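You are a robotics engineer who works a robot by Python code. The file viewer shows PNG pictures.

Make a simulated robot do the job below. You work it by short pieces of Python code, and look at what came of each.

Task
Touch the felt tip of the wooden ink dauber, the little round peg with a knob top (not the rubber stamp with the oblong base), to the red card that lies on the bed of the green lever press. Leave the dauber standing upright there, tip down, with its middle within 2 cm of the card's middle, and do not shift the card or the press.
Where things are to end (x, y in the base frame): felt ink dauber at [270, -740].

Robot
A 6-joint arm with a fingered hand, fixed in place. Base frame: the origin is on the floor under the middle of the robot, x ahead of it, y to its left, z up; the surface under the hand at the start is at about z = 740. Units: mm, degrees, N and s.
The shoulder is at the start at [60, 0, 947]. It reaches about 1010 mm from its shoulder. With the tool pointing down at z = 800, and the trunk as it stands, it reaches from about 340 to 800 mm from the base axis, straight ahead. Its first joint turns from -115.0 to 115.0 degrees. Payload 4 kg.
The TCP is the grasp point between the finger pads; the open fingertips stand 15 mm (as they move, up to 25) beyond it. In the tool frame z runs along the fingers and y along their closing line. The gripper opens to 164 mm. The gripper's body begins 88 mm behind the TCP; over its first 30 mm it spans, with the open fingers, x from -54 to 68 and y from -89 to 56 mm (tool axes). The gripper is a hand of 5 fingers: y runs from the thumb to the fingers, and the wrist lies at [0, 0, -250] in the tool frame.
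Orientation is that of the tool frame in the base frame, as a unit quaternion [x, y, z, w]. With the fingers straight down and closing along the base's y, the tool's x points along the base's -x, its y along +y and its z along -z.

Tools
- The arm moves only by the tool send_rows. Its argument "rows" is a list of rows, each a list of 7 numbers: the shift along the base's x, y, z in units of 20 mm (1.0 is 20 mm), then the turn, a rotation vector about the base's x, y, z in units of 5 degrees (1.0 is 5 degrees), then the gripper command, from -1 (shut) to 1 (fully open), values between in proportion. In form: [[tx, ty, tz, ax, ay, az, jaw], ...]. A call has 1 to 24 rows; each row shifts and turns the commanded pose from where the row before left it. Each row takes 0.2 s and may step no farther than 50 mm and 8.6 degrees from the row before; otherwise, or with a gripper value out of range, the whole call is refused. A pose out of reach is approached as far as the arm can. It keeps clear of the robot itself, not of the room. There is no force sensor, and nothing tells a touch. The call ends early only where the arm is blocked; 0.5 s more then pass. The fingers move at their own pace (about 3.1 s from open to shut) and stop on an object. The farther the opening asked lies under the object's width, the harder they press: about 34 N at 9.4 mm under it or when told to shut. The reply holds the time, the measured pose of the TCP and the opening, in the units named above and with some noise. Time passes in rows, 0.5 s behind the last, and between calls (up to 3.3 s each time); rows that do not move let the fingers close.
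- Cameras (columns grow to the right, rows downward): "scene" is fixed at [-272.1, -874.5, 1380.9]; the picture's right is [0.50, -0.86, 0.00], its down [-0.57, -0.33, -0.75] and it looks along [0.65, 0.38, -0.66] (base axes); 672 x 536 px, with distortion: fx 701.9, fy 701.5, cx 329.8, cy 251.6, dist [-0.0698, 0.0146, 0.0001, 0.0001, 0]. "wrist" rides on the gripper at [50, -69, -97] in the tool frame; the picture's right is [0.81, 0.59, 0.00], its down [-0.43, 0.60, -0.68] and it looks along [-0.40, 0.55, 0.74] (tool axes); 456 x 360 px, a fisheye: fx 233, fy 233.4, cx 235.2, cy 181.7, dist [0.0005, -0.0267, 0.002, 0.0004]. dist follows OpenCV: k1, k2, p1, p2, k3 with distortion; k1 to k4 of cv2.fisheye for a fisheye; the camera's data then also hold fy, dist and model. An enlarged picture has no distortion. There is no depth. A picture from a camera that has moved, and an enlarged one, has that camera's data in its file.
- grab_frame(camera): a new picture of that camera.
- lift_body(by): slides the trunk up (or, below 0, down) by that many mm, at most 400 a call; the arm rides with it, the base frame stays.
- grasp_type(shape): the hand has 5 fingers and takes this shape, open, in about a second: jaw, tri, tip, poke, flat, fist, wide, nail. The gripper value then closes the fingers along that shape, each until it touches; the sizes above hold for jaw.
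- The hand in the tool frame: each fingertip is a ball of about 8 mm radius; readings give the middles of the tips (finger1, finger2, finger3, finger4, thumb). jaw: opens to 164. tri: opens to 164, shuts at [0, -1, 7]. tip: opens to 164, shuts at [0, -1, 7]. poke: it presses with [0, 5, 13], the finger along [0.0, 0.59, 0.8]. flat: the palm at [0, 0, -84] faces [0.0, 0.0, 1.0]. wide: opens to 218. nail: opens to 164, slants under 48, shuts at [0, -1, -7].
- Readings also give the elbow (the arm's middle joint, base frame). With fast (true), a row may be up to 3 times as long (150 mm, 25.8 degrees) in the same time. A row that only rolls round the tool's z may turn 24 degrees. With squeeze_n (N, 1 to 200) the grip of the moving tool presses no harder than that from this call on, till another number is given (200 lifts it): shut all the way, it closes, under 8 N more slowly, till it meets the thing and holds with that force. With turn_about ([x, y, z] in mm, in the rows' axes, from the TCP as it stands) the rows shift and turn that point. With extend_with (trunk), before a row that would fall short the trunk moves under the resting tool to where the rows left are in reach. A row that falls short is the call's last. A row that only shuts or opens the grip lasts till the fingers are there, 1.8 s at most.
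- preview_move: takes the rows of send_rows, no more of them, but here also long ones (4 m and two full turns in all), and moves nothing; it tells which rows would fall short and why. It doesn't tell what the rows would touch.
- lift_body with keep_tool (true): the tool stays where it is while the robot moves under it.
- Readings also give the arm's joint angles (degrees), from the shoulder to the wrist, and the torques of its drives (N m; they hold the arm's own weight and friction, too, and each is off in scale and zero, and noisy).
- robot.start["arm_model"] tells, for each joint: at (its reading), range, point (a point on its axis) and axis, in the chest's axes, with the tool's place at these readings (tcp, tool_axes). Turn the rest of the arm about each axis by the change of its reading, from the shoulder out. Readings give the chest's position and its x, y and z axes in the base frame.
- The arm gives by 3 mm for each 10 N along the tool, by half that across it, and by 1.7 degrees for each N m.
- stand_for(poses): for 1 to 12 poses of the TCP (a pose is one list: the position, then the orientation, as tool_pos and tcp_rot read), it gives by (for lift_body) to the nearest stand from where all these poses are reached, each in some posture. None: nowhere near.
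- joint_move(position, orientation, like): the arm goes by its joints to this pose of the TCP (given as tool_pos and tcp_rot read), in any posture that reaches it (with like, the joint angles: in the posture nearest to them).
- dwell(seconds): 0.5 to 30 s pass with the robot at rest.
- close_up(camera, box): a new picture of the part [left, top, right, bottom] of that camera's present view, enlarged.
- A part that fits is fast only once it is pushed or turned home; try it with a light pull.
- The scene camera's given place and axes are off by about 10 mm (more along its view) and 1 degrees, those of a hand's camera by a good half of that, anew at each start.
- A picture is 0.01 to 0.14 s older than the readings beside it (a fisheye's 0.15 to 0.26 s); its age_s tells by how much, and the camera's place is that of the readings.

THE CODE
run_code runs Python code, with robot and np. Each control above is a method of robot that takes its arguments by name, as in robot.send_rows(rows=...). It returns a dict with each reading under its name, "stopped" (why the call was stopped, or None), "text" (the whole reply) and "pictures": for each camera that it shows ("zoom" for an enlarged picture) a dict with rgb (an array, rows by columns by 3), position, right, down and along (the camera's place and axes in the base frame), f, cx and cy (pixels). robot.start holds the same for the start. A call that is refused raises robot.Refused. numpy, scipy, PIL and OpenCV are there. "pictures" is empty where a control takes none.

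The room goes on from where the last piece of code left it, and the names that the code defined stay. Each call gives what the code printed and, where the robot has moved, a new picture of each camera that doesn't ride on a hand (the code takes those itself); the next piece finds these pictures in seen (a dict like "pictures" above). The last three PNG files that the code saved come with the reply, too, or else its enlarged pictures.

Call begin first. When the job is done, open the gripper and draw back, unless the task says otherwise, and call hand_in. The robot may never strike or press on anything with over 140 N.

Request:
begin()

```text
The code runs in /workdir/runs/start0.
t: 0.0
tool_pos: [326.1, -277.6, 993.4]
tcp_rot: [0.0, 1.0, 0.0, 0.0]
opening: 164.0
shape: jaw
fingertips: [[84.8, -28.1, 7.4], [53.4, 73.4, 6.9], [-53.2, 73.3, 6.5], [-84.8, -28.0, 6.8], [0.0, -90.2, 6.2]]
joint angles: [46.4, -9.2, 0.0, 112.8, 0.0, 76.4, -136.4]
joint torques: [-0.01, -9.59, 0.06, -11.38, -0.12, 0.01, -0.11]
elbow: [49.3, 13.3, 1303.3]
trunk travel left (down, up): [-475.0, 515.0]
chest position: [-0.1, -0.3, 946.4]
chest axes: [[1.0, 0.0002, -0.0003], [-0.0002, 1.0, -0.0002], [0.0003, 0.0002, 1.0]]
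at 0 s; pictures: scene
```

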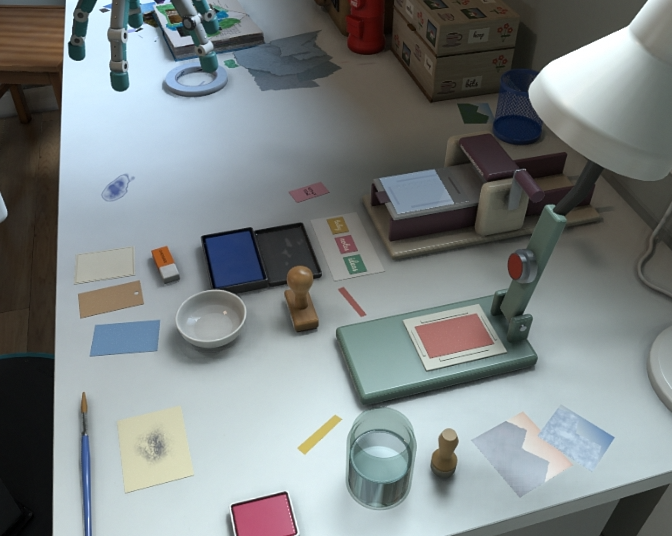

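```python
import numpy as np, cv2
from PIL import Image
s=robot.start
for k,v in s.items():
    if k=='pictures':
        for c,p in v.items():
            print(c,{a:(b if a!='rgb' else b.shape) for a,b in p.items()})
    else: print(k,v)
r=robot.close_up(camera='scene',box=[320,180,620,420]); Image.fromarray(r['pictures']['zoom']['rgb']).save('z1.png')
print({a:(b if a!='rgb' else b.shape) for a,b in r['pictures']['zoom'].items()})
r=robot.close_up(camera='scene',box=[340,390,500,520]); Image.fromarray(r['pictures']['zoom']['rgb']).save('z2.png')
r=robot.grab_frame(camera='wrist'); Image.fromarray(r['pictures']['wrist']['rgb']).save('w.png')
print({a:(b if a!='rgb' else b.shape) for a,b in r['pictures']['wrist'].items()})
```

```text
stopped None
text t: 0.0
tool_pos: [326.1, -277.6, 993.4]
tcp_rot: [0.0, 1.0, 0.0, 0.0]
opening: 164.0
shape: jaw
fingertips: [[84.8, -28.1, 7.4], [53.4, 73.4, 6.9], [-53.2, 73.3, 6.5], [-84.8, -28.0, 6.8], [0.0, -90.2, 6.2]]
joint angles: [46.4, -9.2, 0.0, 112.8, 0.0, 76.4, -136.4]
joint torques: [-0.01, -9.59, 0.06, -11.38, -0.12, 0.01, -0.11]
elbow: [49.3, 13.3, 1303.3]
trunk travel left (down, up): [-475.0, 515.0]
chest position: [-0.1, -0.3, 946.4]
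chest axes: [[1.0, 0.0002, -0.0003], [-0.0002, 1.0, -0.0002], [0.0003, 0.0002, 1.0]]
t 0.0
tool_pos [326.1, -277.6, 993.4]
tcp_rot [0.0, 1.0, 0.0, 0.0]
opening 164.0
shape jaw
fingertips [[84.8, -28.1, 7.4], [53.4, 73.4, 6.9], [-53.2, 73.3, 6.5], [-84.8, -28.0, 6.8], [0.0, -90.2, 6.2]]
joint angles [46.4, -9.2, 0.0, 112.8, 0.0, 76.4, -136.4]
joint torques [-0.01, -9.59, 0.06, -11.38, -0.12, 0.01, -0.11]
elbow [49.3, 13.3, 1303.3]
trunk travel left (down, up) [-475.0, 515.0]
chest position [-0.1, -0.3, 946.4]
chest axes [[1.0, 0.0002, -0.0003], [-0.0002, 1.0, -0.0002], [0.0003, 0.0002, 1.0]]
scene {'position': array([-272.1, -874.5, 1380.9]), 'right': array([ 0.5017, -0.865 ,  0.    ]), 'down': array([-0.5702, -0.3307, -0.752 ]), 'along': array([ 0.6505,  0.3773, -0.6592]), 'f': 701.9, 'cx': 329.8, 'cy': 251.6, 'fy': 701.5, 'dist': array([-0.0698,  0.0146,  0.0001,  0.0001,  0.    ]), 'model': 'radial', 'age_s': 0.036, 'rgb': (536, 672, 3)}
wrist {'position': array([ 275. , -347.5, 1091.4]), 'right': array([-0.8086,  0.5884, -0.001 ]), 'down': array([0.4328, 0.5958, 0.6766]), 'along': array([ 0.3987,  0.5467, -0.7364]), 'f': 233.0, 'cx': 235.2, 'cy': 181.7, 'fy': 233.4, 'dist': array([ 0.0005, -0.0267,  0.002 ,  0.0004]), 'model': 'fisheye', 'age_s': 0.233, 'rgb': (360, 456, 3)}
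arm_model {'at': [46.36, -9.19, 0.0, 112.75, -0.01, 76.44, -136.36], 'range': [[-112.0, 112.0], [-18.0, 155.0], [0.0, 0.0], [2.0, 147.0], [-164.0, 164.0], [-81.0, 81.0], [-172.0, 172.0]], 'point': [[59.8, -0.2, -99.7], [59.8, -0.2, 0.3], [48.1, 12.0, 104.8], [47.3, 12.7, 354.8], [140.4, -84.9, 362.3], [324.9, -278.3, 297.9], [324.9, -278.3, 227.9]], 'axis': [[0.0003, 0.0002, -1.0], [0.7237, 0.6902, 0.0003], [0.0, 0.0, 0.0], [0.7237, 0.6902, 0.0003], [0.671, -0.7034, -0.2345], [0.7236, 0.6902, 0.0001], [0.0, 0.0001, -1.0]], 'slides': [False, False, False, False, False, False, False], 'tcp': [324.9, -278.3, 47.9], 'tool_axes': [[-1.0, -0.0001, 0.0], [-0.0001, 1.0, 0.0001], [0.0, 0.0001, -1.0]]}
{'position': array([-272.1, -874.5, 1380.9]), 'right': array([ 0.5017, -0.865 ,  0.    ]), 'down': array([-0.5702, -0.3307, -0.752 ]), 'along': array([ 0.6505,  0.3773, -0.6592]), 'f': 1548.3, 'cx': 21.6, 'cy': 160.0, 'age_s': 0.036, 'rgb': (538, 672, 3)}
{'position': array([ 275. , -347.5, 1091.4]), 'right': array([-0.8086,  0.5884, -0.001 ]), 'down': array([0.4328, 0.5958, 0.6766]), 'along': array([ 0.3987,  0.5467, -0.7364]), 'f': 233.0, 'cx': 235.2, 'cy': 181.7, 'fy': 233.4, 'dist': array([ 0.0005, -0.0267,  0.002 ,  0.0004]), 'model': 'fisheye', 'age_s': 0.233, 'rgb': (360, 456, 3)}
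at 0 s; pictures: z1.png, z2.png, w.png
```

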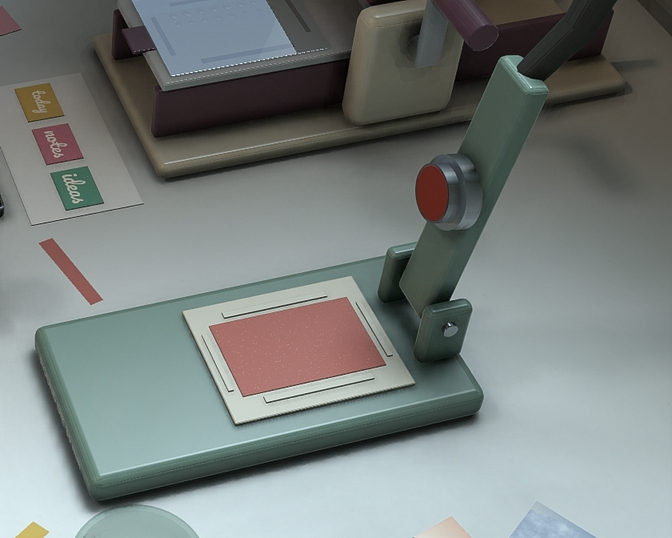

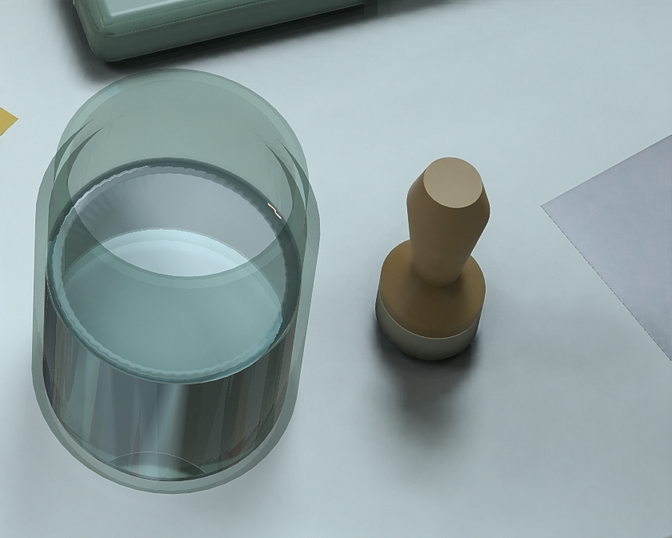

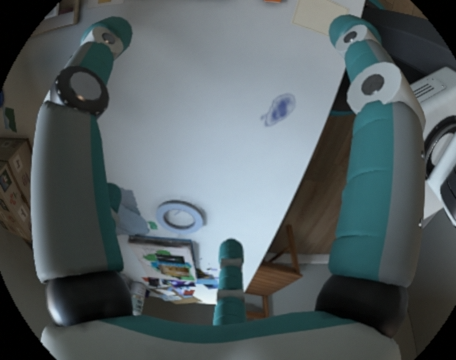

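```python
from scipy.spatial.transform import Rotation as Rot
def ray(p,u,v):
    u=float(u);v=float(v)
    if p.get('model')=='fisheye':
        K=np.array([[p['f'],0,p['cx']],[0,p['fy'],p['cy']],[0,0,1.]])
        x,y=cv2.fisheye.undistortPoints(np.array([[[u,v]]]),K,np.array(p['dist'],float))[0,0]
    elif 'dist' in p:
        K=np.array([[p['f'],0,p['cx']],[0,p['fy'],p['cy']],[0,0,1.]])
        x,y=cv2.undistortPoints(np.array([[[u,v]]]),K,np.array(p['dist'],float))[0,0]
    else:
        x=(u-p['cx'])/p['f'];y=(v-p['cy'])/p['f']
    d=p['along']+x*p['right']+y*p['down']
    return np.array(p['position'],float),d/np.linalg.norm(d)
def onz(p,u,v,z):
    o,d=ray(p,u,v); return o+d*(z-o[2])/d[2]
def proj(p,P):
    P=np.atleast_2d(np.array(P,float))-p['position']
    c=np.stack([P@p['right'],P@p['down'],P@p['along']],1)
    if p.get('model')=='fisheye':
        r=np.hypot(c[:,0],c[:,1]); th=np.arctan2(r,c[:,2]); k=p['dist']
        td=th*(1+k[0]*th**2+k[1]*th**4+k[2]*th**6+k[3]*th**8)
        return np.stack([p['cx']+p['f']*td*c[:,0]/r,p['cy']+p['fy']*td*c[:,1]/r],1)
    x=c[:,0]/c[:,2];y=c[:,1]/c[:,2]
    if 'dist' in p:
        k=p['dist'];r2=x*x+y*y;g=1+k[0]*r2+k[1]*r2**2
        x,y=x*g,y*g
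    return np.stack([p['cx']+p['f']*x,p['cy']+p.get('fy',p['f'])*y],1)
S0=s['pictures']['scene']
Image.fromarray(S0['rgb']).save('s0.png')
Z1=robot.close_up(camera='scene',box=[320,180,620,420])['pictures']['zoom']
Z2=robot.close_up(camera='scene',box=[340,390,500,520])['pictures']['zoom']
for z in (740,760,765,770):
    c=[onz(Z1,*q,z) for q in [(209,325),(347,297),(386,364),(244,397)]]
    print(z,np.round(c,0).tolist(),np.mean(c,0).round(1))
print('dauber base',onz(Z2,428,318,740), 'width',onz(Z2,376,310,745),onz(Z2,481,320,745))
for z in (780,790,800,810): print('top',onz(Z2,449,182,z))
print('glass base',onz(Z2,165,392,740),onz(Z2,33,380,740),onz(Z2,298,400,740))
for z in (820,830,840,850,860): print('glass top',onz(Z2,183,172,z))
print('press base',[onz(Z1,*q,740).round() for q in [(92,502),(483,412),(37,352)]])
for z in (740,760,765,770): print('press top',[onz(Z1,*q,z).round() for q in [(92,480),(483,392),(37,330)]])
print('hinge',onz(Z1,449,329,790))
for z in (850,900,950): print('lever',onz(S0,553,210,z),onz(S0,597,165,z+50))
for z in (1000,1050,1100): print('lamp',onz(S0,530,90,z),onz(S0,672,180,z))
print('lamp base',onz(S0,650,365,750))
```

```text
740 [[292.0, -669.0, 740.0], [351.0, -728.0, 740.0], [314.0, -765.0, 740.0], [254.0, -707.0, 740.0]] [ 302.6 -717.   740. ]
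760 [[274.0, -675.0, 760.0], [331.0, -732.0, 760.0], [296.0, -768.0, 760.0], [237.0, -712.0, 760.0]] [ 284.7 -721.9  760. ]
765 [[270.0, -677.0, 765.0], [327.0, -733.0, 765.0], [291.0, -769.0, 765.0], [233.0, -713.0, 765.0]] [ 280.2 -723.1  765. ]
770 [[265.0, -678.0, 770.0], [322.0, -735.0, 770.0], [287.0, -770.0, 770.0], [229.0, -715.0, 770.0]] [ 275.7 -724.3  770. ]
dauber base [ 126.53607811 -778.43730859  740.        ] width [ 118.93413912 -766.93008941  745.        ] [ 129.59928081 -790.95475895  745.        ]
top [ 139.3007881  -773.97554336  780.        ]
top [ 132.45437791 -775.64844162  790.        ]
top [ 125.60796773 -777.32133989  800.        ]
top [ 118.76155754 -778.99423815  810.        ]
glass base [  74.66628197 -730.06410625  740.        ] [  61.07711947 -700.0973166   740.        ] [  89.26960908 -759.57503649  740.        ]
glass top [  83.42733023 -726.14253107  820.        ]
glass top [  77.08881481 -728.78752071  830.        ]
glass top [  70.75029938 -731.43251035  840.        ]
glass top [  64.41178396 -734.07749999  850.        ]
glass top [  58.07326853 -736.72248963  860.        ]
press base [array([ 153., -669.,  740.]), array([ 308., -821.,  740.]), array([ 226., -595.,  740.])]
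press top [array([ 165., -662.,  740.]), array([ 321., -816.,  740.]), array([ 240., -587.,  740.])]
press top [array([ 151., -669.,  760.]), array([ 303., -818.,  760.]), array([ 224., -596.,  760.])]
press top [array([ 148., -671.,  765.]), array([ 298., -819.,  765.]), array([ 220., -599.,  765.])]
press top [array([ 144., -672.,  770.]), array([ 293., -819.,  770.]), array([ 216., -601.,  770.])]
hinge [ 307.21837352 -792.85390509  790.        ]
lever [ 458.42846039 -770.7802512   850.        ] [ 506.07403967 -801.63911173  900.        ]
lever [ 389.62751291 -780.54854549  900.        ] [ 425.16594655 -809.21458358  950.        ]
lever [ 320.82656542 -790.31683979  950.        ] [ 344.25785342 -816.79005543 1000.        ]
lamp [ 457.33946643 -713.13749903 1000.        ] [ 356.16526048 -885.83412281 1000.        ]
lamp [ 361.58737055 -734.31923977 1050.        ] [ 273.69410526 -884.34631462 1050.        ]
lamp [ 265.83527466 -755.50098052 1100.        ] [ 191.22295004 -882.85850643 1100.        ]
lamp base [ 364.19807376 -937.35059633  750.        ]
at 0 s; pictures: s0.png
```

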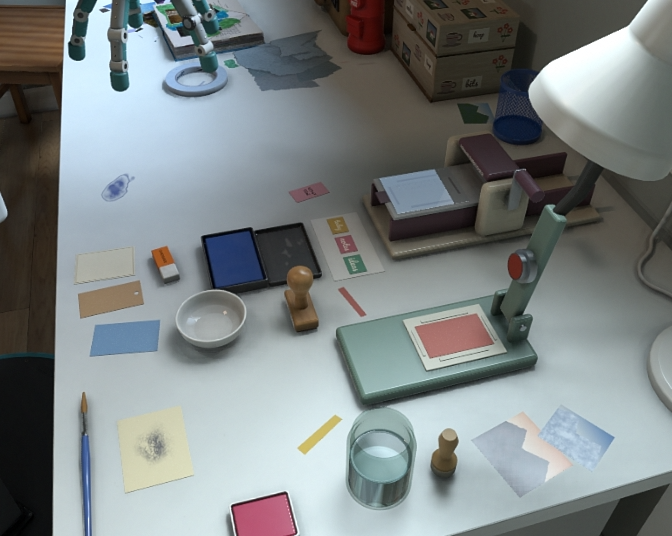

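```python
r=robot.close_up(camera='scene',box=[420,0,672,260]); Image.fromarray(r['pictures']['zoom']['rgb']).save('z1.png')
r=robot.close_up(camera='scene',box=[400,410,490,490]); Image.fromarray(r['pictures']['zoom']['rgb']).save('z2.png'); ZD0=r['pictures']['zoom']
r=robot.close_up(camera='scene',box=[395,285,525,385]); Image.fromarray(r['pictures']['zoom']['rgb']).save('z3.png'); ZC0=r['pictures']['zoom']
```

```text
at 0 s; pictures: z1.png, z2.png, z3.png
```

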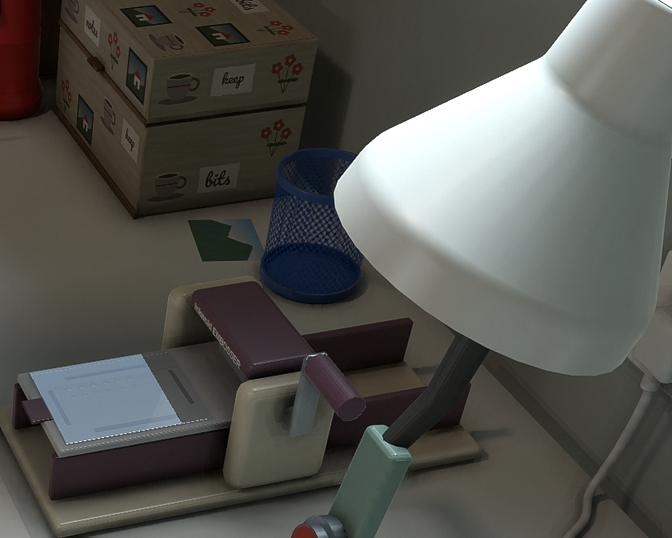

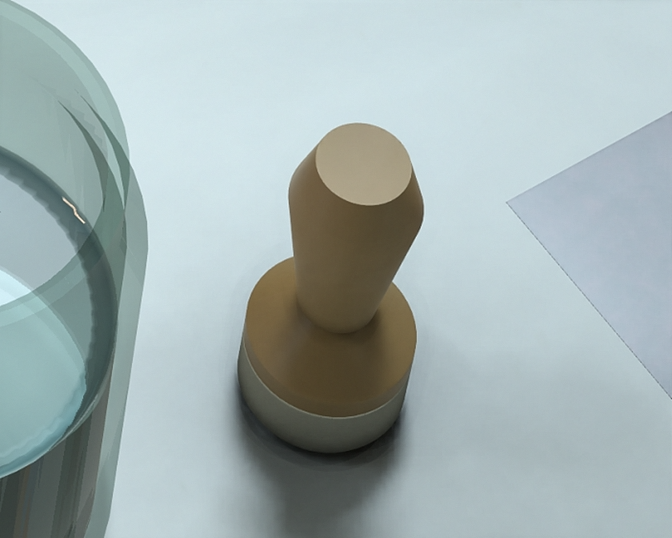

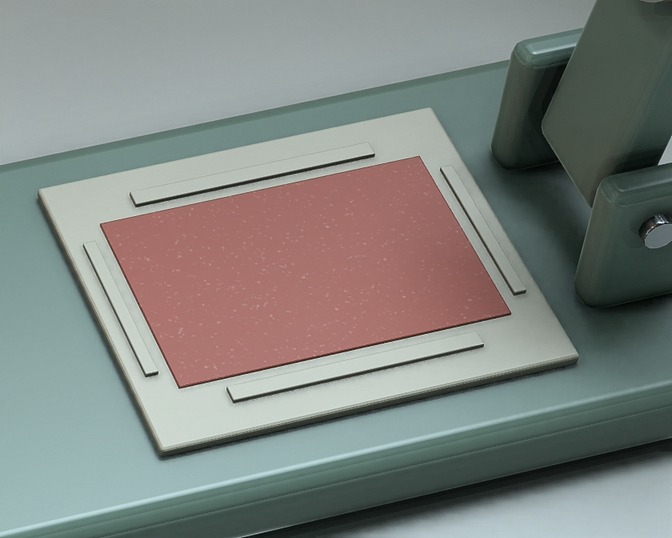

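```python
last=dict(s)
def cur():
    return np.array(last['tool_pos'],float),Rot.from_quat(last['tcp_rot'])
def upd(r):
    global last
    if 'tool_pos' in r: last=r
    return r
def show(r=None):
    r=r or last
    for k in ('t','stopped','tool_pos','tcp_rot','opening','shape','fingertips','joint angles','joint torques','elbow'):
        print(k,r.get(k))
JAW=[1.0]
def mkrows(p0,R0,p1,R1,jaw,step=30,astep=6):
    dp=np.array(p1,float)-p0; rv=np.degrees((R1*R0.inv()).as_rotvec())
    n=int(max(1,np.ceil(np.linalg.norm(dp)/step),np.ceil(np.linalg.norm(rv)/astep)))
    return [list(map(float,dp/n/20))+list(map(float,rv/n/5))+[float(jaw)] for _ in range(n)]
def move(p1,R1=None,jaw=None,step=30,astep=6,**kw):
    p0,R0=cur()
    if R1 is None: R1=R0
    if jaw is not None: JAW[0]=jaw
    rows=mkrows(p0,R0,p1,R1,JAW[0],step,astep)
    for i in range(0,len(rows),24):
        r=upd(robot.send_rows(rows=rows[i:i+24],**kw))
        if r['stopped']: print('STOPPED',r['stopped']); break
    return r
RD=Rot.from_quat([0,1,0,0])
def yaw(a): return Rot.from_euler('z',a,degrees=True)*RD
def wrist(name=None,scale=2):
    p=robot.grab_frame(camera='wrist')['pictures']['wrist']
    if name: Image.fromarray(cv2.resize(p['rgb'],None,fx=scale,fy=scale,interpolation=cv2.INTER_CUBIC)).save(name)
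    return p
def zoom(cam,box,name=None):
    p=robot.close_up(camera=cam,box=[int(b) for b in box])['pictures']['zoom']
    if name: Image.fromarray(p['rgb']).save(name)
    return p
p0,R0=cur()
print(robot.preview_move(rows=mkrows(p0,R0,[220,-480,1000],yaw(-120),1))['text'])
move([220,-480,1000],yaw(-120)); show()
upd(robot.dwell(seconds=0.5))
W1=wrist('w.png')
```

```text
every row is in reach
fingertips at the last pose, as now bent (base frame): [[237.0, -392.0, 994.0], [309.0, -471.0, 994.0], [256.0, -562.0, 993.0], [152.0, -540.0, 993.0], [141.0, -435.0, 994.0]]
t 5.1
stopped None
tool_pos [220.0, -480.5, 999.6]
tcp_rot [0.866, 0.5, -0.002, 0.0]
opening 164.0
shape jaw
fingertips [[84.8, -28.1, 7.4], [53.4, 73.4, 6.9], [-53.2, 73.3, 6.5], [-84.8, -28.0, 6.8], [0.0, -90.2, 6.2]]
joint angles [71.5, 10.1, 0.0, 90.5, -0.2, 79.3, -41.5]
joint torques [-0.24, -16.81, 0.07, -10.65, -0.12, 0.16, -0.11]
elbow [91.1, -94.1, 1288.5]
at 6 s; pictures: scene, w.png
```

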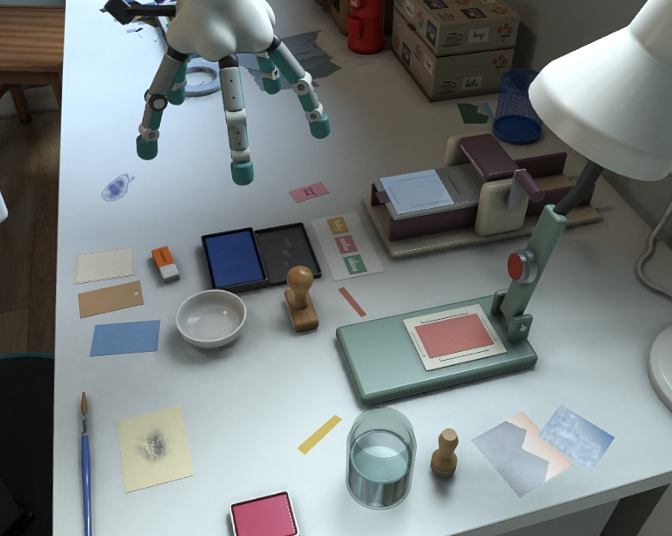

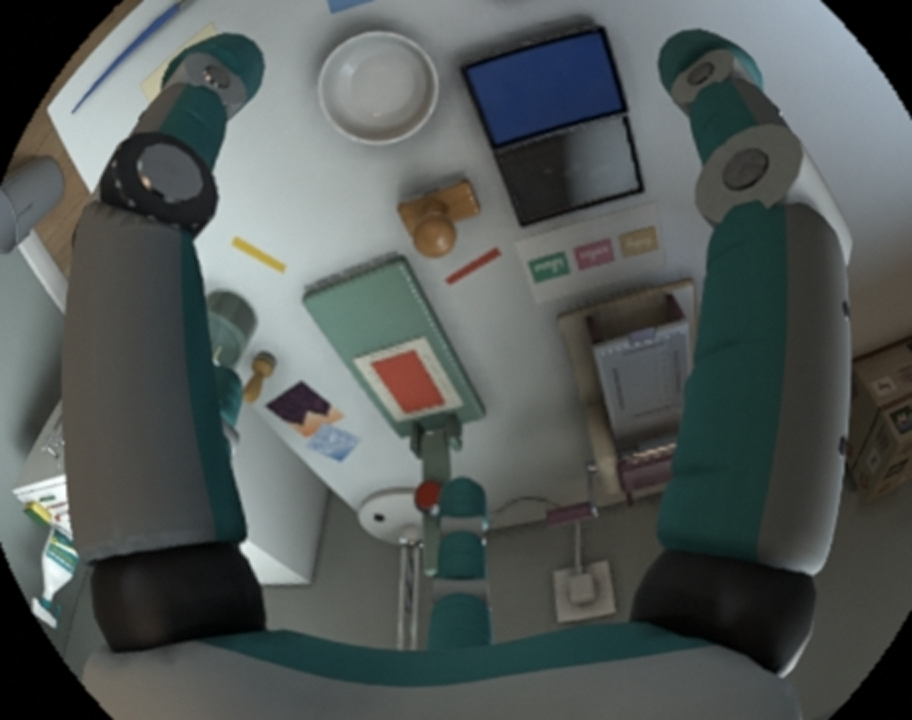

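```python
WA1=zoom('wrist',[140,115,260,235],'z1.png')
WA2=zoom('wrist',[95,140,175,220],'z2.png')
SA=zoom('scene',[100,0,360,208])
tipsA=(cur(),np.array(last['fingertips']))
def tilt(az,ang,R):
    # lean the wrist toward azimuth az by ang
    a=np.radians(az); ax=np.array([-np.sin(a),np.cos(a),0])
    return Rot.from_rotvec(ax*np.radians(ang))*R
R1=tilt(105,40,yaw(-120)); print(R1.apply([0,0,1]))
p0,R0=cur()
print(robot.preview_move(rows=mkrows(p0,R0,[200,-560,1000],R1,1))['text'])
move([200,-560,1000],R1); show()
upd(robot.dwell(seconds=0.5))
W2=wrist('w.png')
```

```text
[ 0.16636568 -0.62088515 -0.76604444]
every row is in reach
fingertips at the last pose, as now bent (base frame): [[223.0, -495.0, 945.0], [289.0, -552.0, 1005.0], [231.0, -627.0, 1053.0], [131.0, -615.0, 1021.0], [126.0, -534.0, 955.0]]
t 8.1
stopped None
tool_pos [198.5, -560.5, 1001.3]
tcp_rot [0.815, 0.469, -0.086, 0.33]
opening 164.0
shape jaw
fingertips [[86.2, -27.7, 6.8], [53.4, 73.4, 6.9], [-53.2, 73.3, 6.5], [-84.8, -28.0, 6.8], [0.0, -90.2, 6.2]]
joint angles [76.5, -2.2, 0.0, 113.1, 2.2, 29.2, -47.9]
joint torques [-0.24, -12.83, -0.13, -12.21, -0.11, -0.91, -0.16]
elbow [64.7, -23.2, 1300.8]
at 9 s; pictures: scene, z1.png, z2.png, w.png
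```

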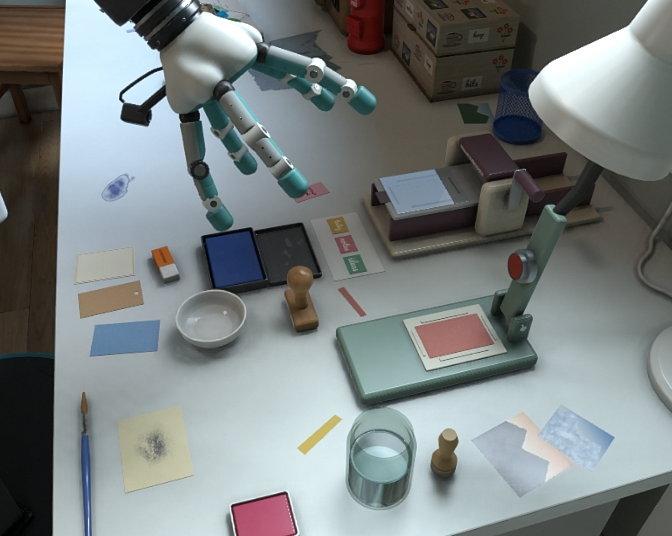

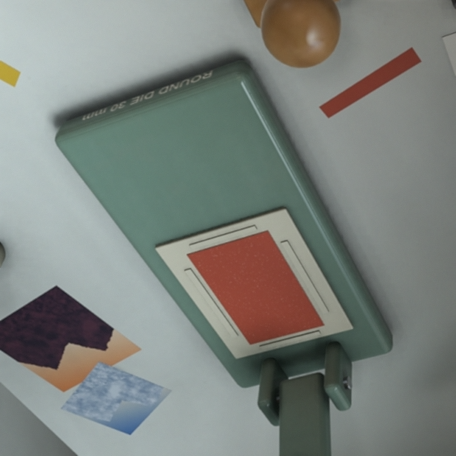

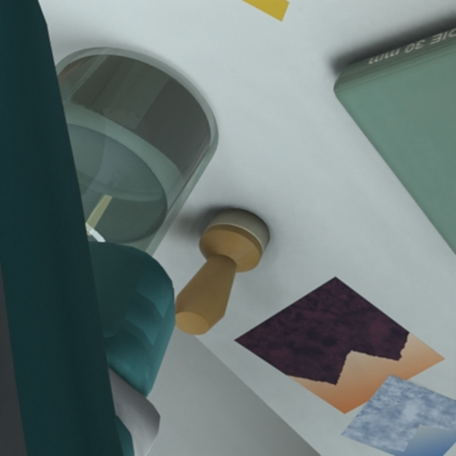

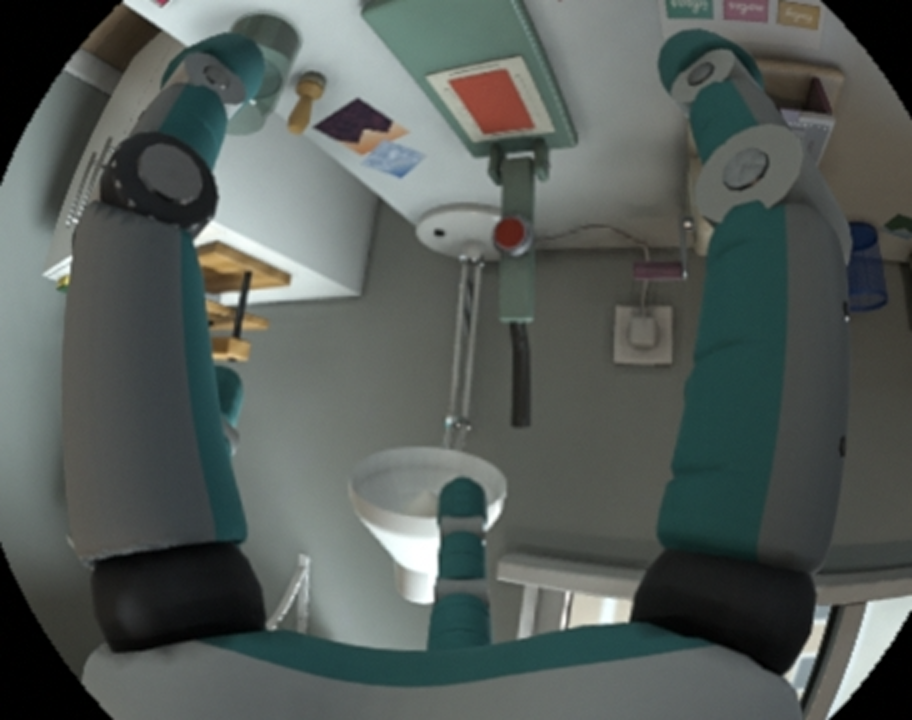

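```python
def tri(obs):
    A=np.zeros((3,3));b=np.zeros(3);L=[]
    for p,u,v in obs:
        o,d=ray(p,u,v);M=np.eye(3)-np.outer(d,d);A+=M;b+=M@o;L.append((o,M))
    X=np.linalg.solve(A,b)
    return X.round(1),[round(float(np.linalg.norm(M@(X-o))),1) for o,M in L]
print('shade rim centre',tri([(W2,214,244),(S0,605,118)]))
X=tri([(W2,214,244),(S0,605,118)])[0]
a=ray(W2,174.5,242)[1];b=ray(W2,253.5,245)[1]
print('shade dia',np.linalg.norm(a-b)*np.linalg.norm(X-W2['position']))
print('lever green top',tri([(W2,258.5,160),(S0,553,210)]))
print('die',tri([(W2,255,116.5),(S0,515,266)]))
print('handle tip',[ (ray(W2,260,213)[0]+t*ray(W2,260,213)[1]).round() for t in (330,360,390)])
WB1=zoom('wrist',[200,10,290,100],'z1.png')
WB2=zoom('wrist',[110,5,190,85],'z2.png')
SB=zoom('scene',[150,30,400,240],'z3.png')
tipsB=(cur(),np.array(last['fingertips']))
for a,b in zip([(187,254),(270,231),(324,325),(248,344)],[(178,387),(100,224),(420,156),(511,314)]):
    print(tri([(WA1,*a),(ZC0,*b)]))
print('dauber top',tri([(WA2,192,323),(ZD0,364,164)]))
```

```text
shade rim centre (array([ 275.3, -820.1, 1081.8]), [5.4, 5.4])
shade dia 134.5413874748762
lever green top (array([ 331. , -788.8,  933.3]), [7.5, 7.5])
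die (array([ 307.4, -767.3,  865.4]), [6.7, 6.7])
handle tip [array([ 308., -732., 1017.]), array([ 322., -759., 1017.]), array([ 336., -785., 1017.])]
(array([ 219.8, -714.5,  776.4]), [3.5, 3.5])
(array([ 254.8, -680. ,  776.8]), [3.2, 3.2])
(array([ 308.5, -735.5,  778.1]), [4.2, 4.2])
(array([ 273.5, -770.2,  777.8]), [4.3, 4.3])
dauber top (array([ 114.3, -778.8,  811.8]), [3.4, 3.4])
at 9 s; pictures: z1.png, z2.png, z3.png
```

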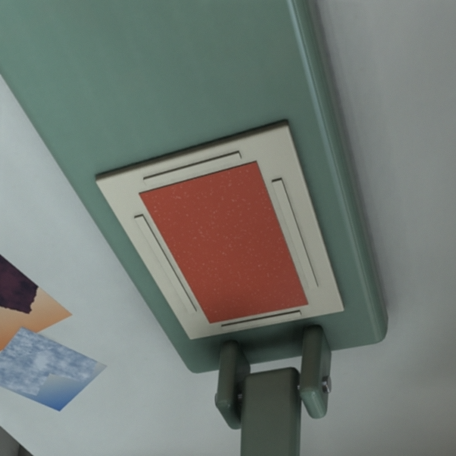

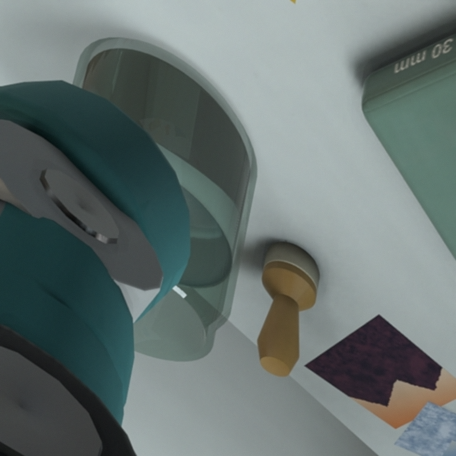

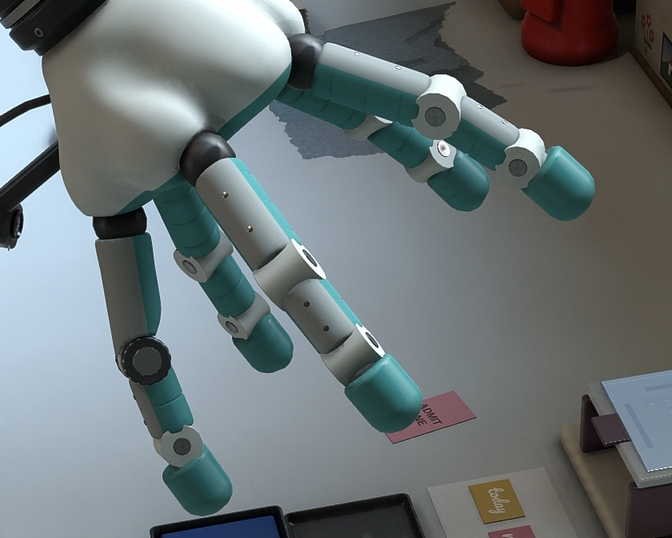

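```python
def grip(j,n=1,**kw):
    JAW[0]=j
    return upd(robot.send_rows(rows=[[0,0,0,0,0,0,float(j)]]*n,**kw))
def jawfor(o): return o/82-1
grip(jawfor(40),2); show()
zoom('scene',[100,0,380,230],'z1.png')
upd(robot.grasp_type(shape='tri')); show()
grip(jawfor(40),2); show()
zoom('scene',[100,0,380,230],'z2.png')
upd(robot.grasp_type(shape='tip')); show()
grip(jawfor(40),2); show()
zoom('scene',[100,0,380,230],'z3.png')
```

```text
t 11.6
stopped None
tool_pos [198.6, -560.5, 1001.6]
tcp_rot [0.815, 0.469, -0.087, 0.33]
opening 40.2
shape jaw
fingertips [[25.0, -8.1, 7.4], [15.7, 22.2, 6.0], [-16.8, 22.1, 5.7], [-25.3, -8.3, 6.1], [0.4, -28.6, 6.5]]
joint angles [76.5, -2.2, 0.0, 113.1, 2.2, 29.2, -47.9]
joint torques [0.08, -12.88, -0.32, -11.74, -0.11, -0.83, -0.14]
elbow [63.6, -24.0, 1301.3]
t 12.5
stopped None
tool_pos [198.5, -560.4, 1001.6]
tcp_rot [0.815, 0.469, -0.087, 0.33]
opening 163.1
shape tri
fingertips [[103.7, -34.2, -3.8], [52.4, 72.0, 7.3], [-51.9, 72.0, 7.0], [-105.0, -33.9, -4.1], [-0.5, -90.4, 7.2]]
joint angles [76.5, -2.3, 0.0, 113.1, 2.2, 29.2, -47.9]
joint torques [0.06, -13.13, -0.23, -11.83, -0.02, -0.85, -0.12]
elbow [63.6, -24.0, 1301.3]
t 15.6
stopped None
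tool_pos [198.6, -560.5, 1001.6]
tcp_rot [0.815, 0.469, -0.087, 0.33]
opening 40.7
shape tri
fingertips [[111.3, -35.5, -9.3], [14.8, 21.9, 6.4], [-15.9, 21.2, 5.6], [-112.1, -36.5, -11.3], [0.2, -26.9, 5.3]]
joint angles [76.5, -2.2, 0.0, 113.1, 2.2, 29.2, -47.9]
joint torques [-0.37, -12.86, 0.1, -11.63, -0.13, -0.89, -0.15]
elbow [63.6, -24.0, 1301.3]
t 16.5
stopped None
tool_pos [198.6, -560.5, 1001.6]
tcp_rot [0.815, 0.469, -0.087, 0.33]
opening 162.9
shape tip
fingertips [[112.1, -36.3, -11.3], [51.7, 70.5, 7.4], [-51.8, 71.1, 7.0], [-113.3, -36.7, -11.3], [0.5, -90.4, 7.3]]
joint angles [76.5, -2.2, 0.0, 113.1, 2.2, 29.2, -47.9]
joint torques [-0.35, -12.88, 0.01, -11.88, -0.06, -0.84, -0.17]
elbow [63.6, -24.0, 1301.3]
t 19.6
stopped None
tool_pos [198.6, -560.5, 1001.6]
tcp_rot [0.815, 0.469, -0.087, 0.33]
opening 39.5
shape tip
fingertips [[112.3, -36.5, -9.4], [15.6, 21.5, 5.6], [-15.9, 21.7, 6.5], [-109.1, -35.3, -6.7], [0.2, -27.4, 6.0]]
joint angles [76.5, -2.2, 0.0, 113.1, 2.2, 29.2, -47.9]
joint torques [-0.09, -12.58, -0.05, -11.98, -0.06, -0.84, -0.1]
elbow [63.6, -24.0, 1301.3]
at 20 s; pictures: scene, z1.png, z2.png, z3.png
```

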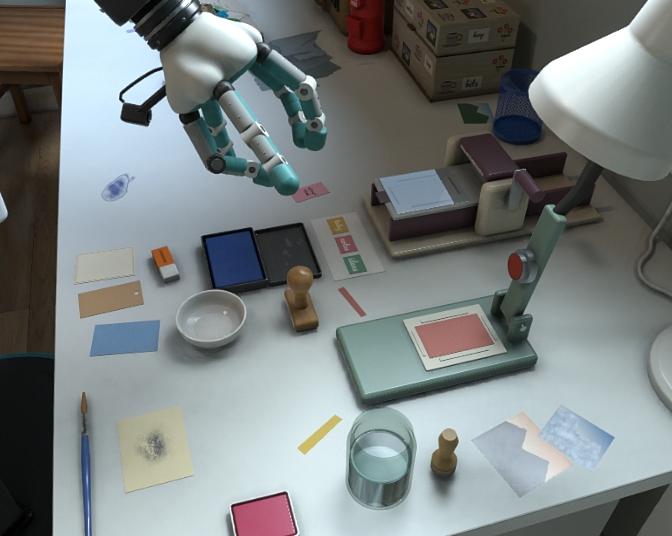

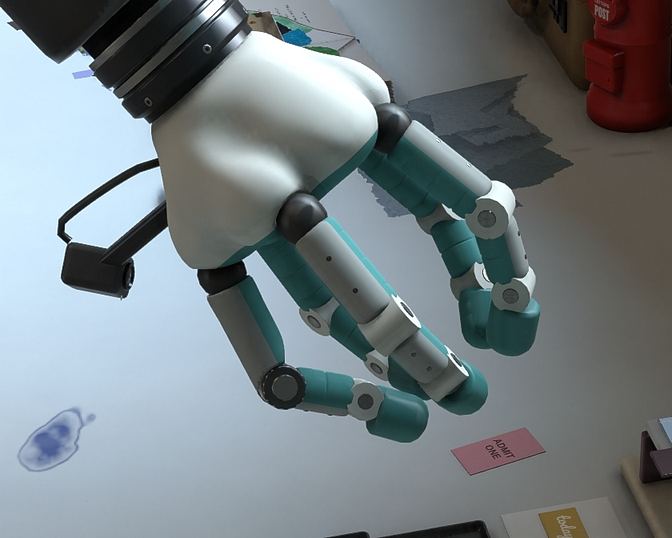

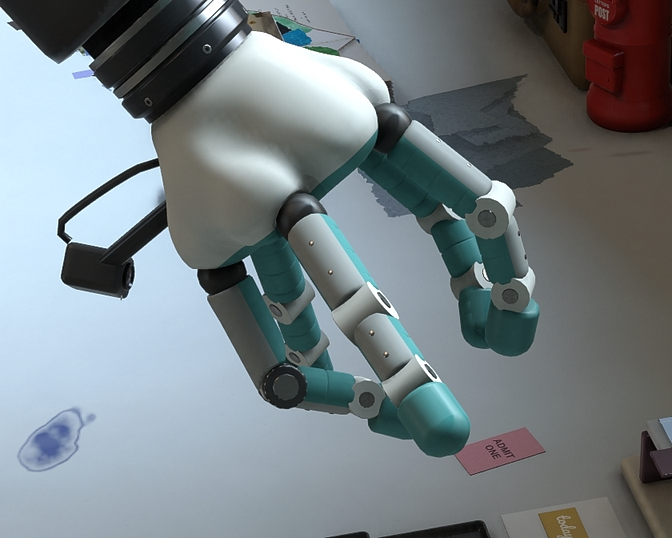

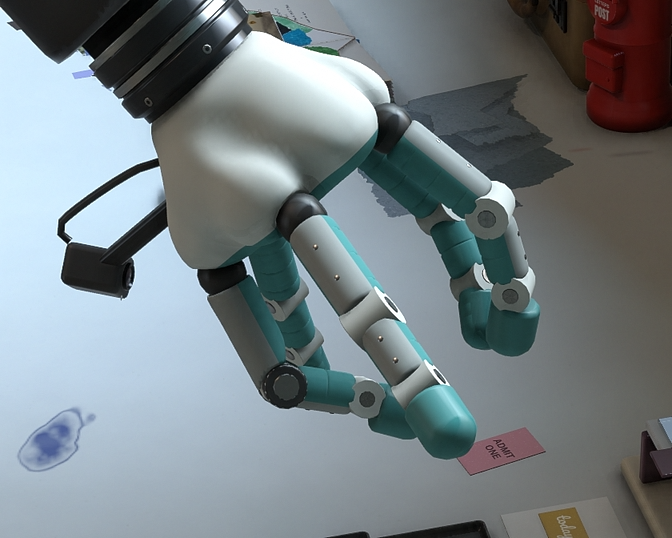

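```python
upd(robot.grasp_type(shape='jaw')); JAW[0]=1
FJ={}
for o in (44,20):
    grip(jawfor(o),2)
    FJ[o]=(zoom('scene',[150,70,350,230],f'z{o}.png'),cur(),np.array(last['fingertips']),last['opening'])
    print(last['fingertips'],last['opening'])
Wsh=wrist('w.png')
grip(1,2)
print(robot.stand_for(poses=[[115,-790,790]+list(map(float,tilt(35,25,yaw(-120)).as_quat())),[270,-738,815]+list(map(float,tilt(135,25,yaw(-20)).as_quat()))])['text'])
```

```text
[[27.2, -9.4, 6.0], [16.5, 22.7, 5.8], [-16.5, 25.3, 6.9], [-27.5, -9.6, 5.7], [0.1, -28.5, 6.1]] 42.8
[[17.0, -6.3, 7.1], [11.4, 15.5, 6.6], [-11.2, 14.5, 6.6], [-16.9, -6.4, 7.1], [0.0, -17.8, 7.2]] 19.6
by: None
at 28 s; pictures: scene, z44.png, z20.png, w.png
```

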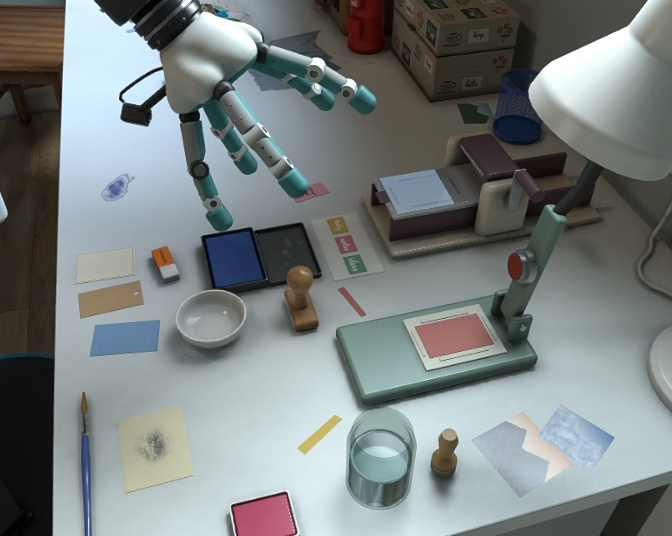

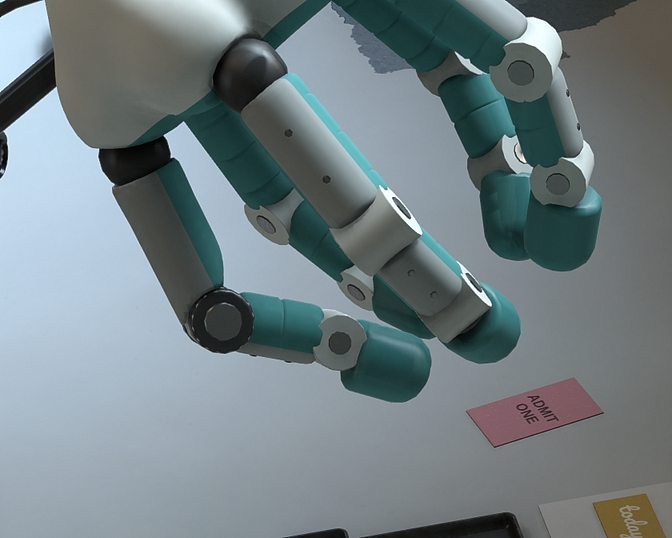

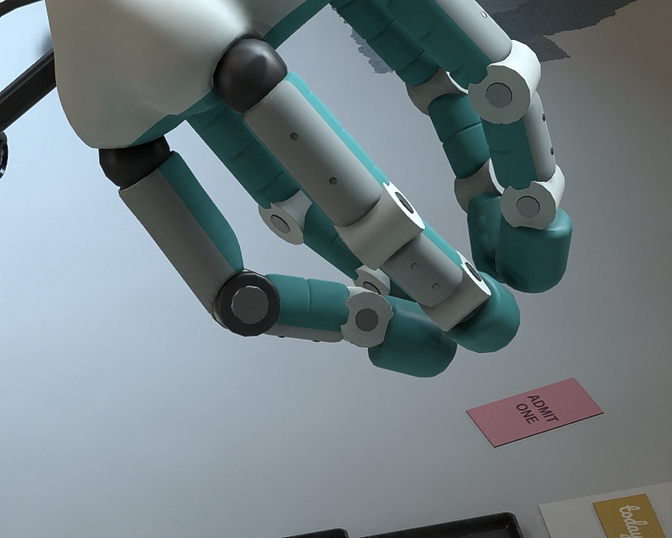

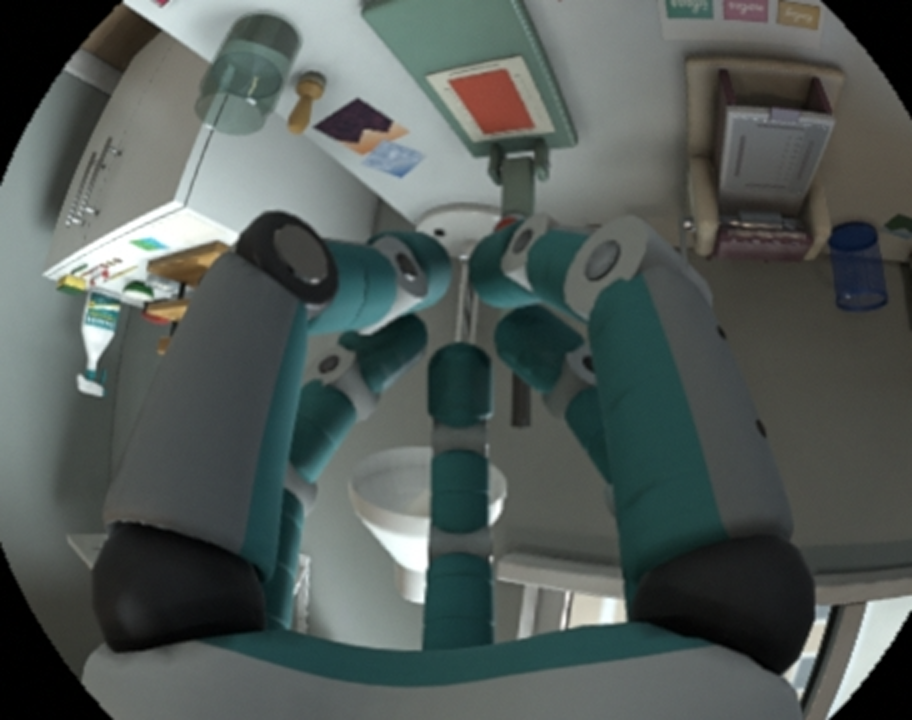

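```python
from scipy.optimize import least_squares
AM=s['arm_model']; at=np.array(AM['at']); PT=np.array(AM['point']); AX=np.array(AM['axis']); RG=np.array(AM['range'])
def fk(q,cz):
    R=Rot.identity(); t=np.zeros(3); pts=[]
    for i in range(7):
        pts.append(R.apply(PT[i])+t)
        if np.linalg.norm(AX[i])<.5: continue
        Ri=Rot.from_rotvec(AX[i]/np.linalg.norm(AX[i])*np.radians(q[i]-at[i]))
        t=R.apply(PT[i]-Ri.apply(PT[i]))+t; R=R*Ri
    off=np.array([0,0,cz])
    return R.apply(AM['tcp'])+t+off, R*Rot.from_matrix(np.array(AM['tool_axes']).T), np.array(pts)+off
print(fk(last['joint angles'],last['chest position'][2])[0],last['tool_pos'],last['chest position'])
idx=[0,1,3,4,5,6]
def ik(p,R,cz,q0=(80,50,0,40,0,60,-40)):
    def f(x):
        q=np.zeros(7);q[idx]=x
        a,b,_=fk(q,cz); return np.r_[a-p,200*(b*R.inv()).as_rotvec()]
    r=least_squares(f,np.array(q0,float)[idx],bounds=(RG[idx,0],RG[idx,1]))
    q=np.zeros(7);q[idx]=r.x
    return q.round(1),round(float(np.linalg.norm(r.fun)),1)
for cz in (950,1030,1100):
  for az,t in [(90,12),(90,20),(60,20),(45,20),(45,25),(35,25),(45,30),(30,30)]:
    print(cz,az,t,*ik(np.array([115,-790,790]),tilt(az,t,yaw(-120)),cz))
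  for az,t in [(135,20),(135,25),(110,20)]:
    print('card',cz,az,t,*ik(np.array([268,-735,815]),tilt(az,t,yaw(-40)),cz))
```

```text
[ 199.10952509 -560.48289201 1001.20604713] [198.6, -560.5, 1001.6] [-0.3, 0.7, 946.5]
950 90 12 [ 85.7  64.4   0.   35.7  -1.   67.9 -55.4] 0.0
950 90 20 [ 85.5  55.1   0.   54.   -2.   51.  -54.5] 0.0
950 60 20 [ 82.2  59.1   0.   46.7 -14.2  58.9 -46.5] 0.0
950 45 20 [ 81.   64.2   0.   37.5 -17.5  67.2 -45.7] 0.0
950 45 25 [ 79.7  60.8   0.   44.9 -23.3  61.5 -40.8] 0.0
950 35 25 [ 79.   66.3   0.   34.9 -24.3  69.9 -42.3] 0.0
950 45 30 [ 78.4  58.5   0.   50.6 -29.8  57.1 -35. ] 0.0
950 30 30 [ 77.3  67.8   0.   33.5 -30.2  71.6 -39.4] 0.0
card 950 135 20 [  77.6   50.1    0.    59.1   13.1   54.4 -133.8] 0.0
card 950 135 25 [  78.6   47.2    0.    65.5   18.4   47.6 -138.7] 0.0
card 950 110 20 [  74.7   47.7    0.    63.4    2.1   49.  -125.8] 0.0
1030 90 12 [ 85.7  68.8   0.   39.   -1.   60.2 -55.3] 0.0
1030 90 20 [ 85.5  60.7   0.   55.6  -2.2  43.8 -54.2] 0.0
1030 60 20 [ 82.2  64.4   0.   48.6 -15.5  51.9 -44.2] 0.0
1030 45 20 [ 81.   69.1   0.   39.9 -18.6  60.3 -43.2] 0.0
1030 45 25 [ 79.7  66.3   0.   46.4 -25.1  55.2 -37.4] 0.0
1030 35 25 [ 79.   71.3   0.   36.9 -25.6  63.4 -39.1] 0.0
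1030 45 30 [ 78.4  64.4   0.   51.4 -32.3  51.3 -30.7] 0.0
1030 30 30 [ 77.3  73.2   0.   34.9 -31.6  65.8 -35.7] 0.0
card 1030 135 20 [  77.6   55.4    0.    61.6   14.6   46.9 -136.2] 0.0
card 1030 135 25 [  78.6   52.9    0.    67.5   21.1   40.4 -142.4] 0.0
card 1030 110 20 [  74.7   53.1    0.    65.7    2.4   41.2 -126.2] 0.0
1100 90 12 [ 85.7  75.3   0.   37.1  -1.1  55.7 -55.2] 0.0
1100 90 20 [ 85.5  67.2   0.   54.   -2.5  38.9 -53.9] 0.0
1100 60 20 [ 82.2  71.    0.   46.7 -16.5  47.5 -42.6] 0.0
1100 45 20 [ 81.   75.8   0.   37.4 -19.5  56.2 -41.6] 0.0
1100 45 25 [ 79.7  73.1   0.   43.9 -26.5  51.2 -35.1] 0.0
1100 35 25 [ 79.   78.5   0.   33.5 -26.5  60.  -37.2] 0.0
1100 45 30 [ 78.4  71.4   0.   48.8 -34.4  47.7 -27.6] 0.0
1100 30 30 [ 77.3  81.    0.   30.3 -32.4  63.  -33.8] 0.0
card 1100 135 20 [  77.6   61.5    0.    61.1   16.1   41.5 -138.3] 0.0
card 1100 135 25 [  78.6   59.3    0.    66.7   23.9   35.2 -145.9] 0.0
card 1100 110 20 [  74.7   59.3    0.    65.2    2.7   35.6 -126.7] 0.0
at 28 s; pictures: none, as the robot has not moved
```

```python
Q0={'card':np.array([[219.8,-714.5,770],[254.8,-680,770],[308.5,-735.5,770],[273.5,-770.2,770]]),
    'yel':np.array([onz(S0,u,v,742) for u,v in [(298,447),(336,415),(342,421),(303,454)]]),
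    'red':np.array([onz(S0,u,v,742) for u,v in [(338,288),(344,287),(367,315),(361,317)]]),
    'blue':np.array([onz(S0,u,v,742) for u,v in [(94,325),(159,320),(158,350),(90,356)]])}
def segq(p,name,Q):
    rgb=p['rgb']; g=cv2.GaussianBlur(rgb.astype(np.float32),(0,0),1.0)
    R_,G_,B_=g[...,0],g[...,1],g[...,2]; sm=R_+G_+B_+1
    sc={'card':(R_-G_)/sm,'red':(R_-G_)/sm,'yel':(R_-B_)/sm,'blue':(B_-R_)/sm}[name]
    uv=proj(p,Q); c=uv.mean(0)
    sc8=np.clip((sc+0.1)*400,0,255).astype(np.uint8)
    th,m=cv2.threshold(sc8,0,255,cv2.THRESH_OTSU)
    m=cv2.morphologyEx(m,cv2.MORPH_OPEN,np.ones((3,3)))
    cs,_=cv2.findContours(m,cv2.RETR_EXTERNAL,cv2.CHAIN_APPROX_NONE)
    A=abs(cv2.contourArea(uv.astype(np.float32)))
    cs=[k for k in cs if 0.6*A<cv2.contourArea(k)<1.6*A]
    if not cs: return None
    k=min(cs,key=lambda k:np.linalg.norm(k[:,0].mean(0)-c))[:,0].astype(float)
    M=cv2.moments(k.astype(np.float32)); cc=np.array([M['m10'],M['m01']])/M['m00']
    q=uv-c+cc
    for it in range(4):
        D=[]
        for i in range(4):
            a,b=q[i],q[(i+1)%4]; t=np.clip((k-a)@(b-a)/((b-a)@(b-a)),0,1); D.append((np.linalg.norm(k-a-t[:,None]*(b-a),axis=1),t))
        w=np.argmin([d[0] for d in D],0); L=[]
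        for i in range(4):
            sel=(w==i)&(D[i][1]>.12)&(D[i][1]<.88)
            if sel.sum()<4: return None
            vx,vy,x0,y0=cv2.fitLine(k[sel].astype(np.float32),cv2.DIST_HUBER,0,.01,.01).ravel()
            L.append(np.array([vy,-vx,vx*y0-vy*x0]))
        q=np.array([(lambda h:h[:2]/h[2])(np.cross(L[i-1],L[i])) for i in range(4)])
    res=np.percentile(np.min([d[0] for d in D],0),90)
    return q if res<2.5 else None
OBS=[]; VIEWS=[]
def collect(cam,tag):
    full=robot.grab_frame(camera=cam)['pictures'][cam]; H,W=full['rgb'].shape[:2]
    vid=len(VIEWS); VIEWS.append(dict(cam=cam,full=full,pose=cur(),z={}))
    tiles=[]
    QQ=dict(Q0); QQ['dauber']=np.array([[118,-785,740],[118,-785,810],[100,-770,770],[136,-800,770]]); QQ['glass']=np.array([[68+dx,-735+dy,z] for dx,dy in [(35,0),(-35,0),(0,35),(0,-35)] for z in (742,845)])
    for name,Q in QQ.items():
        uv=proj(full,Q); c=(uv.max(0)+uv.min(0))/2; h=max(30,(uv.max(0)-uv.min(0)).max()*0.62+8)
        box=[max(0,c[0]-h),max(0,c[1]-h),min(W,c[0]+h),min(H,c[1]+h)]
        if box[2]-box[0]<h*1.3 or box[3]-box[1]<h*1.3: continue
        try: p=zoom(cam,box)
        except robot.Refused as e: print(name,e); continue
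        VIEWS[vid]['z'][name]=p
        im=p['rgb'].copy()
        if name in Q0:
            q=segq(p,name,Q)
            if q is not None:
                for i in range(4):
                    OBS.append((vid,p,(name,i),q[i])); cv2.circle(im,tuple(int(x) for x in q[i]),4,(0,255,0),1)
            print(name,q is not None,end='; ')
        tiles.append(cv2.resize(im,(330,330)))
    while len(tiles)<6: tiles.append(np.zeros((330,330,3),np.uint8))
    Image.fromarray(np.vstack([np.hstack(tiles[:3]),np.hstack(tiles[3:6])])).save(tag+'.png')
    print('view',vid)
collect('scene','c0'); collect('wrist','c1')
move([150,-620,930],tilt(90,15,yaw(-140))); upd(robot.dwell(seconds=0.7)); show()
collect('wrist','c2')
```

```text
card True; yel True; red True; blue True; view 0
card True; view 1
t 30.8
stopped None
tool_pos [150.7, -619.4, 929.3]
tcp_rot [0.932, 0.338, -0.046, 0.124]
opening 163.9
shape jaw
fingertips [[86.5, -27.7, 6.6], [52.9, 73.4, 6.9], [-52.7, 72.5, 6.9], [-85.7, -28.4, 7.1], [0.2, -89.6, 6.6]]
joint angles [80.6, 21.3, 0.0, 87.0, -3.0, 56.7, -29.2]
joint torques [0.04, -20.98, -0.13, -11.13, -0.14, -0.32, -0.09]
elbow [85.9, -159.2, 1261.3]
card True; yel True; red False; view 2
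at 31 s; pictures: scene, c0.png, c1.png, c2.png
```

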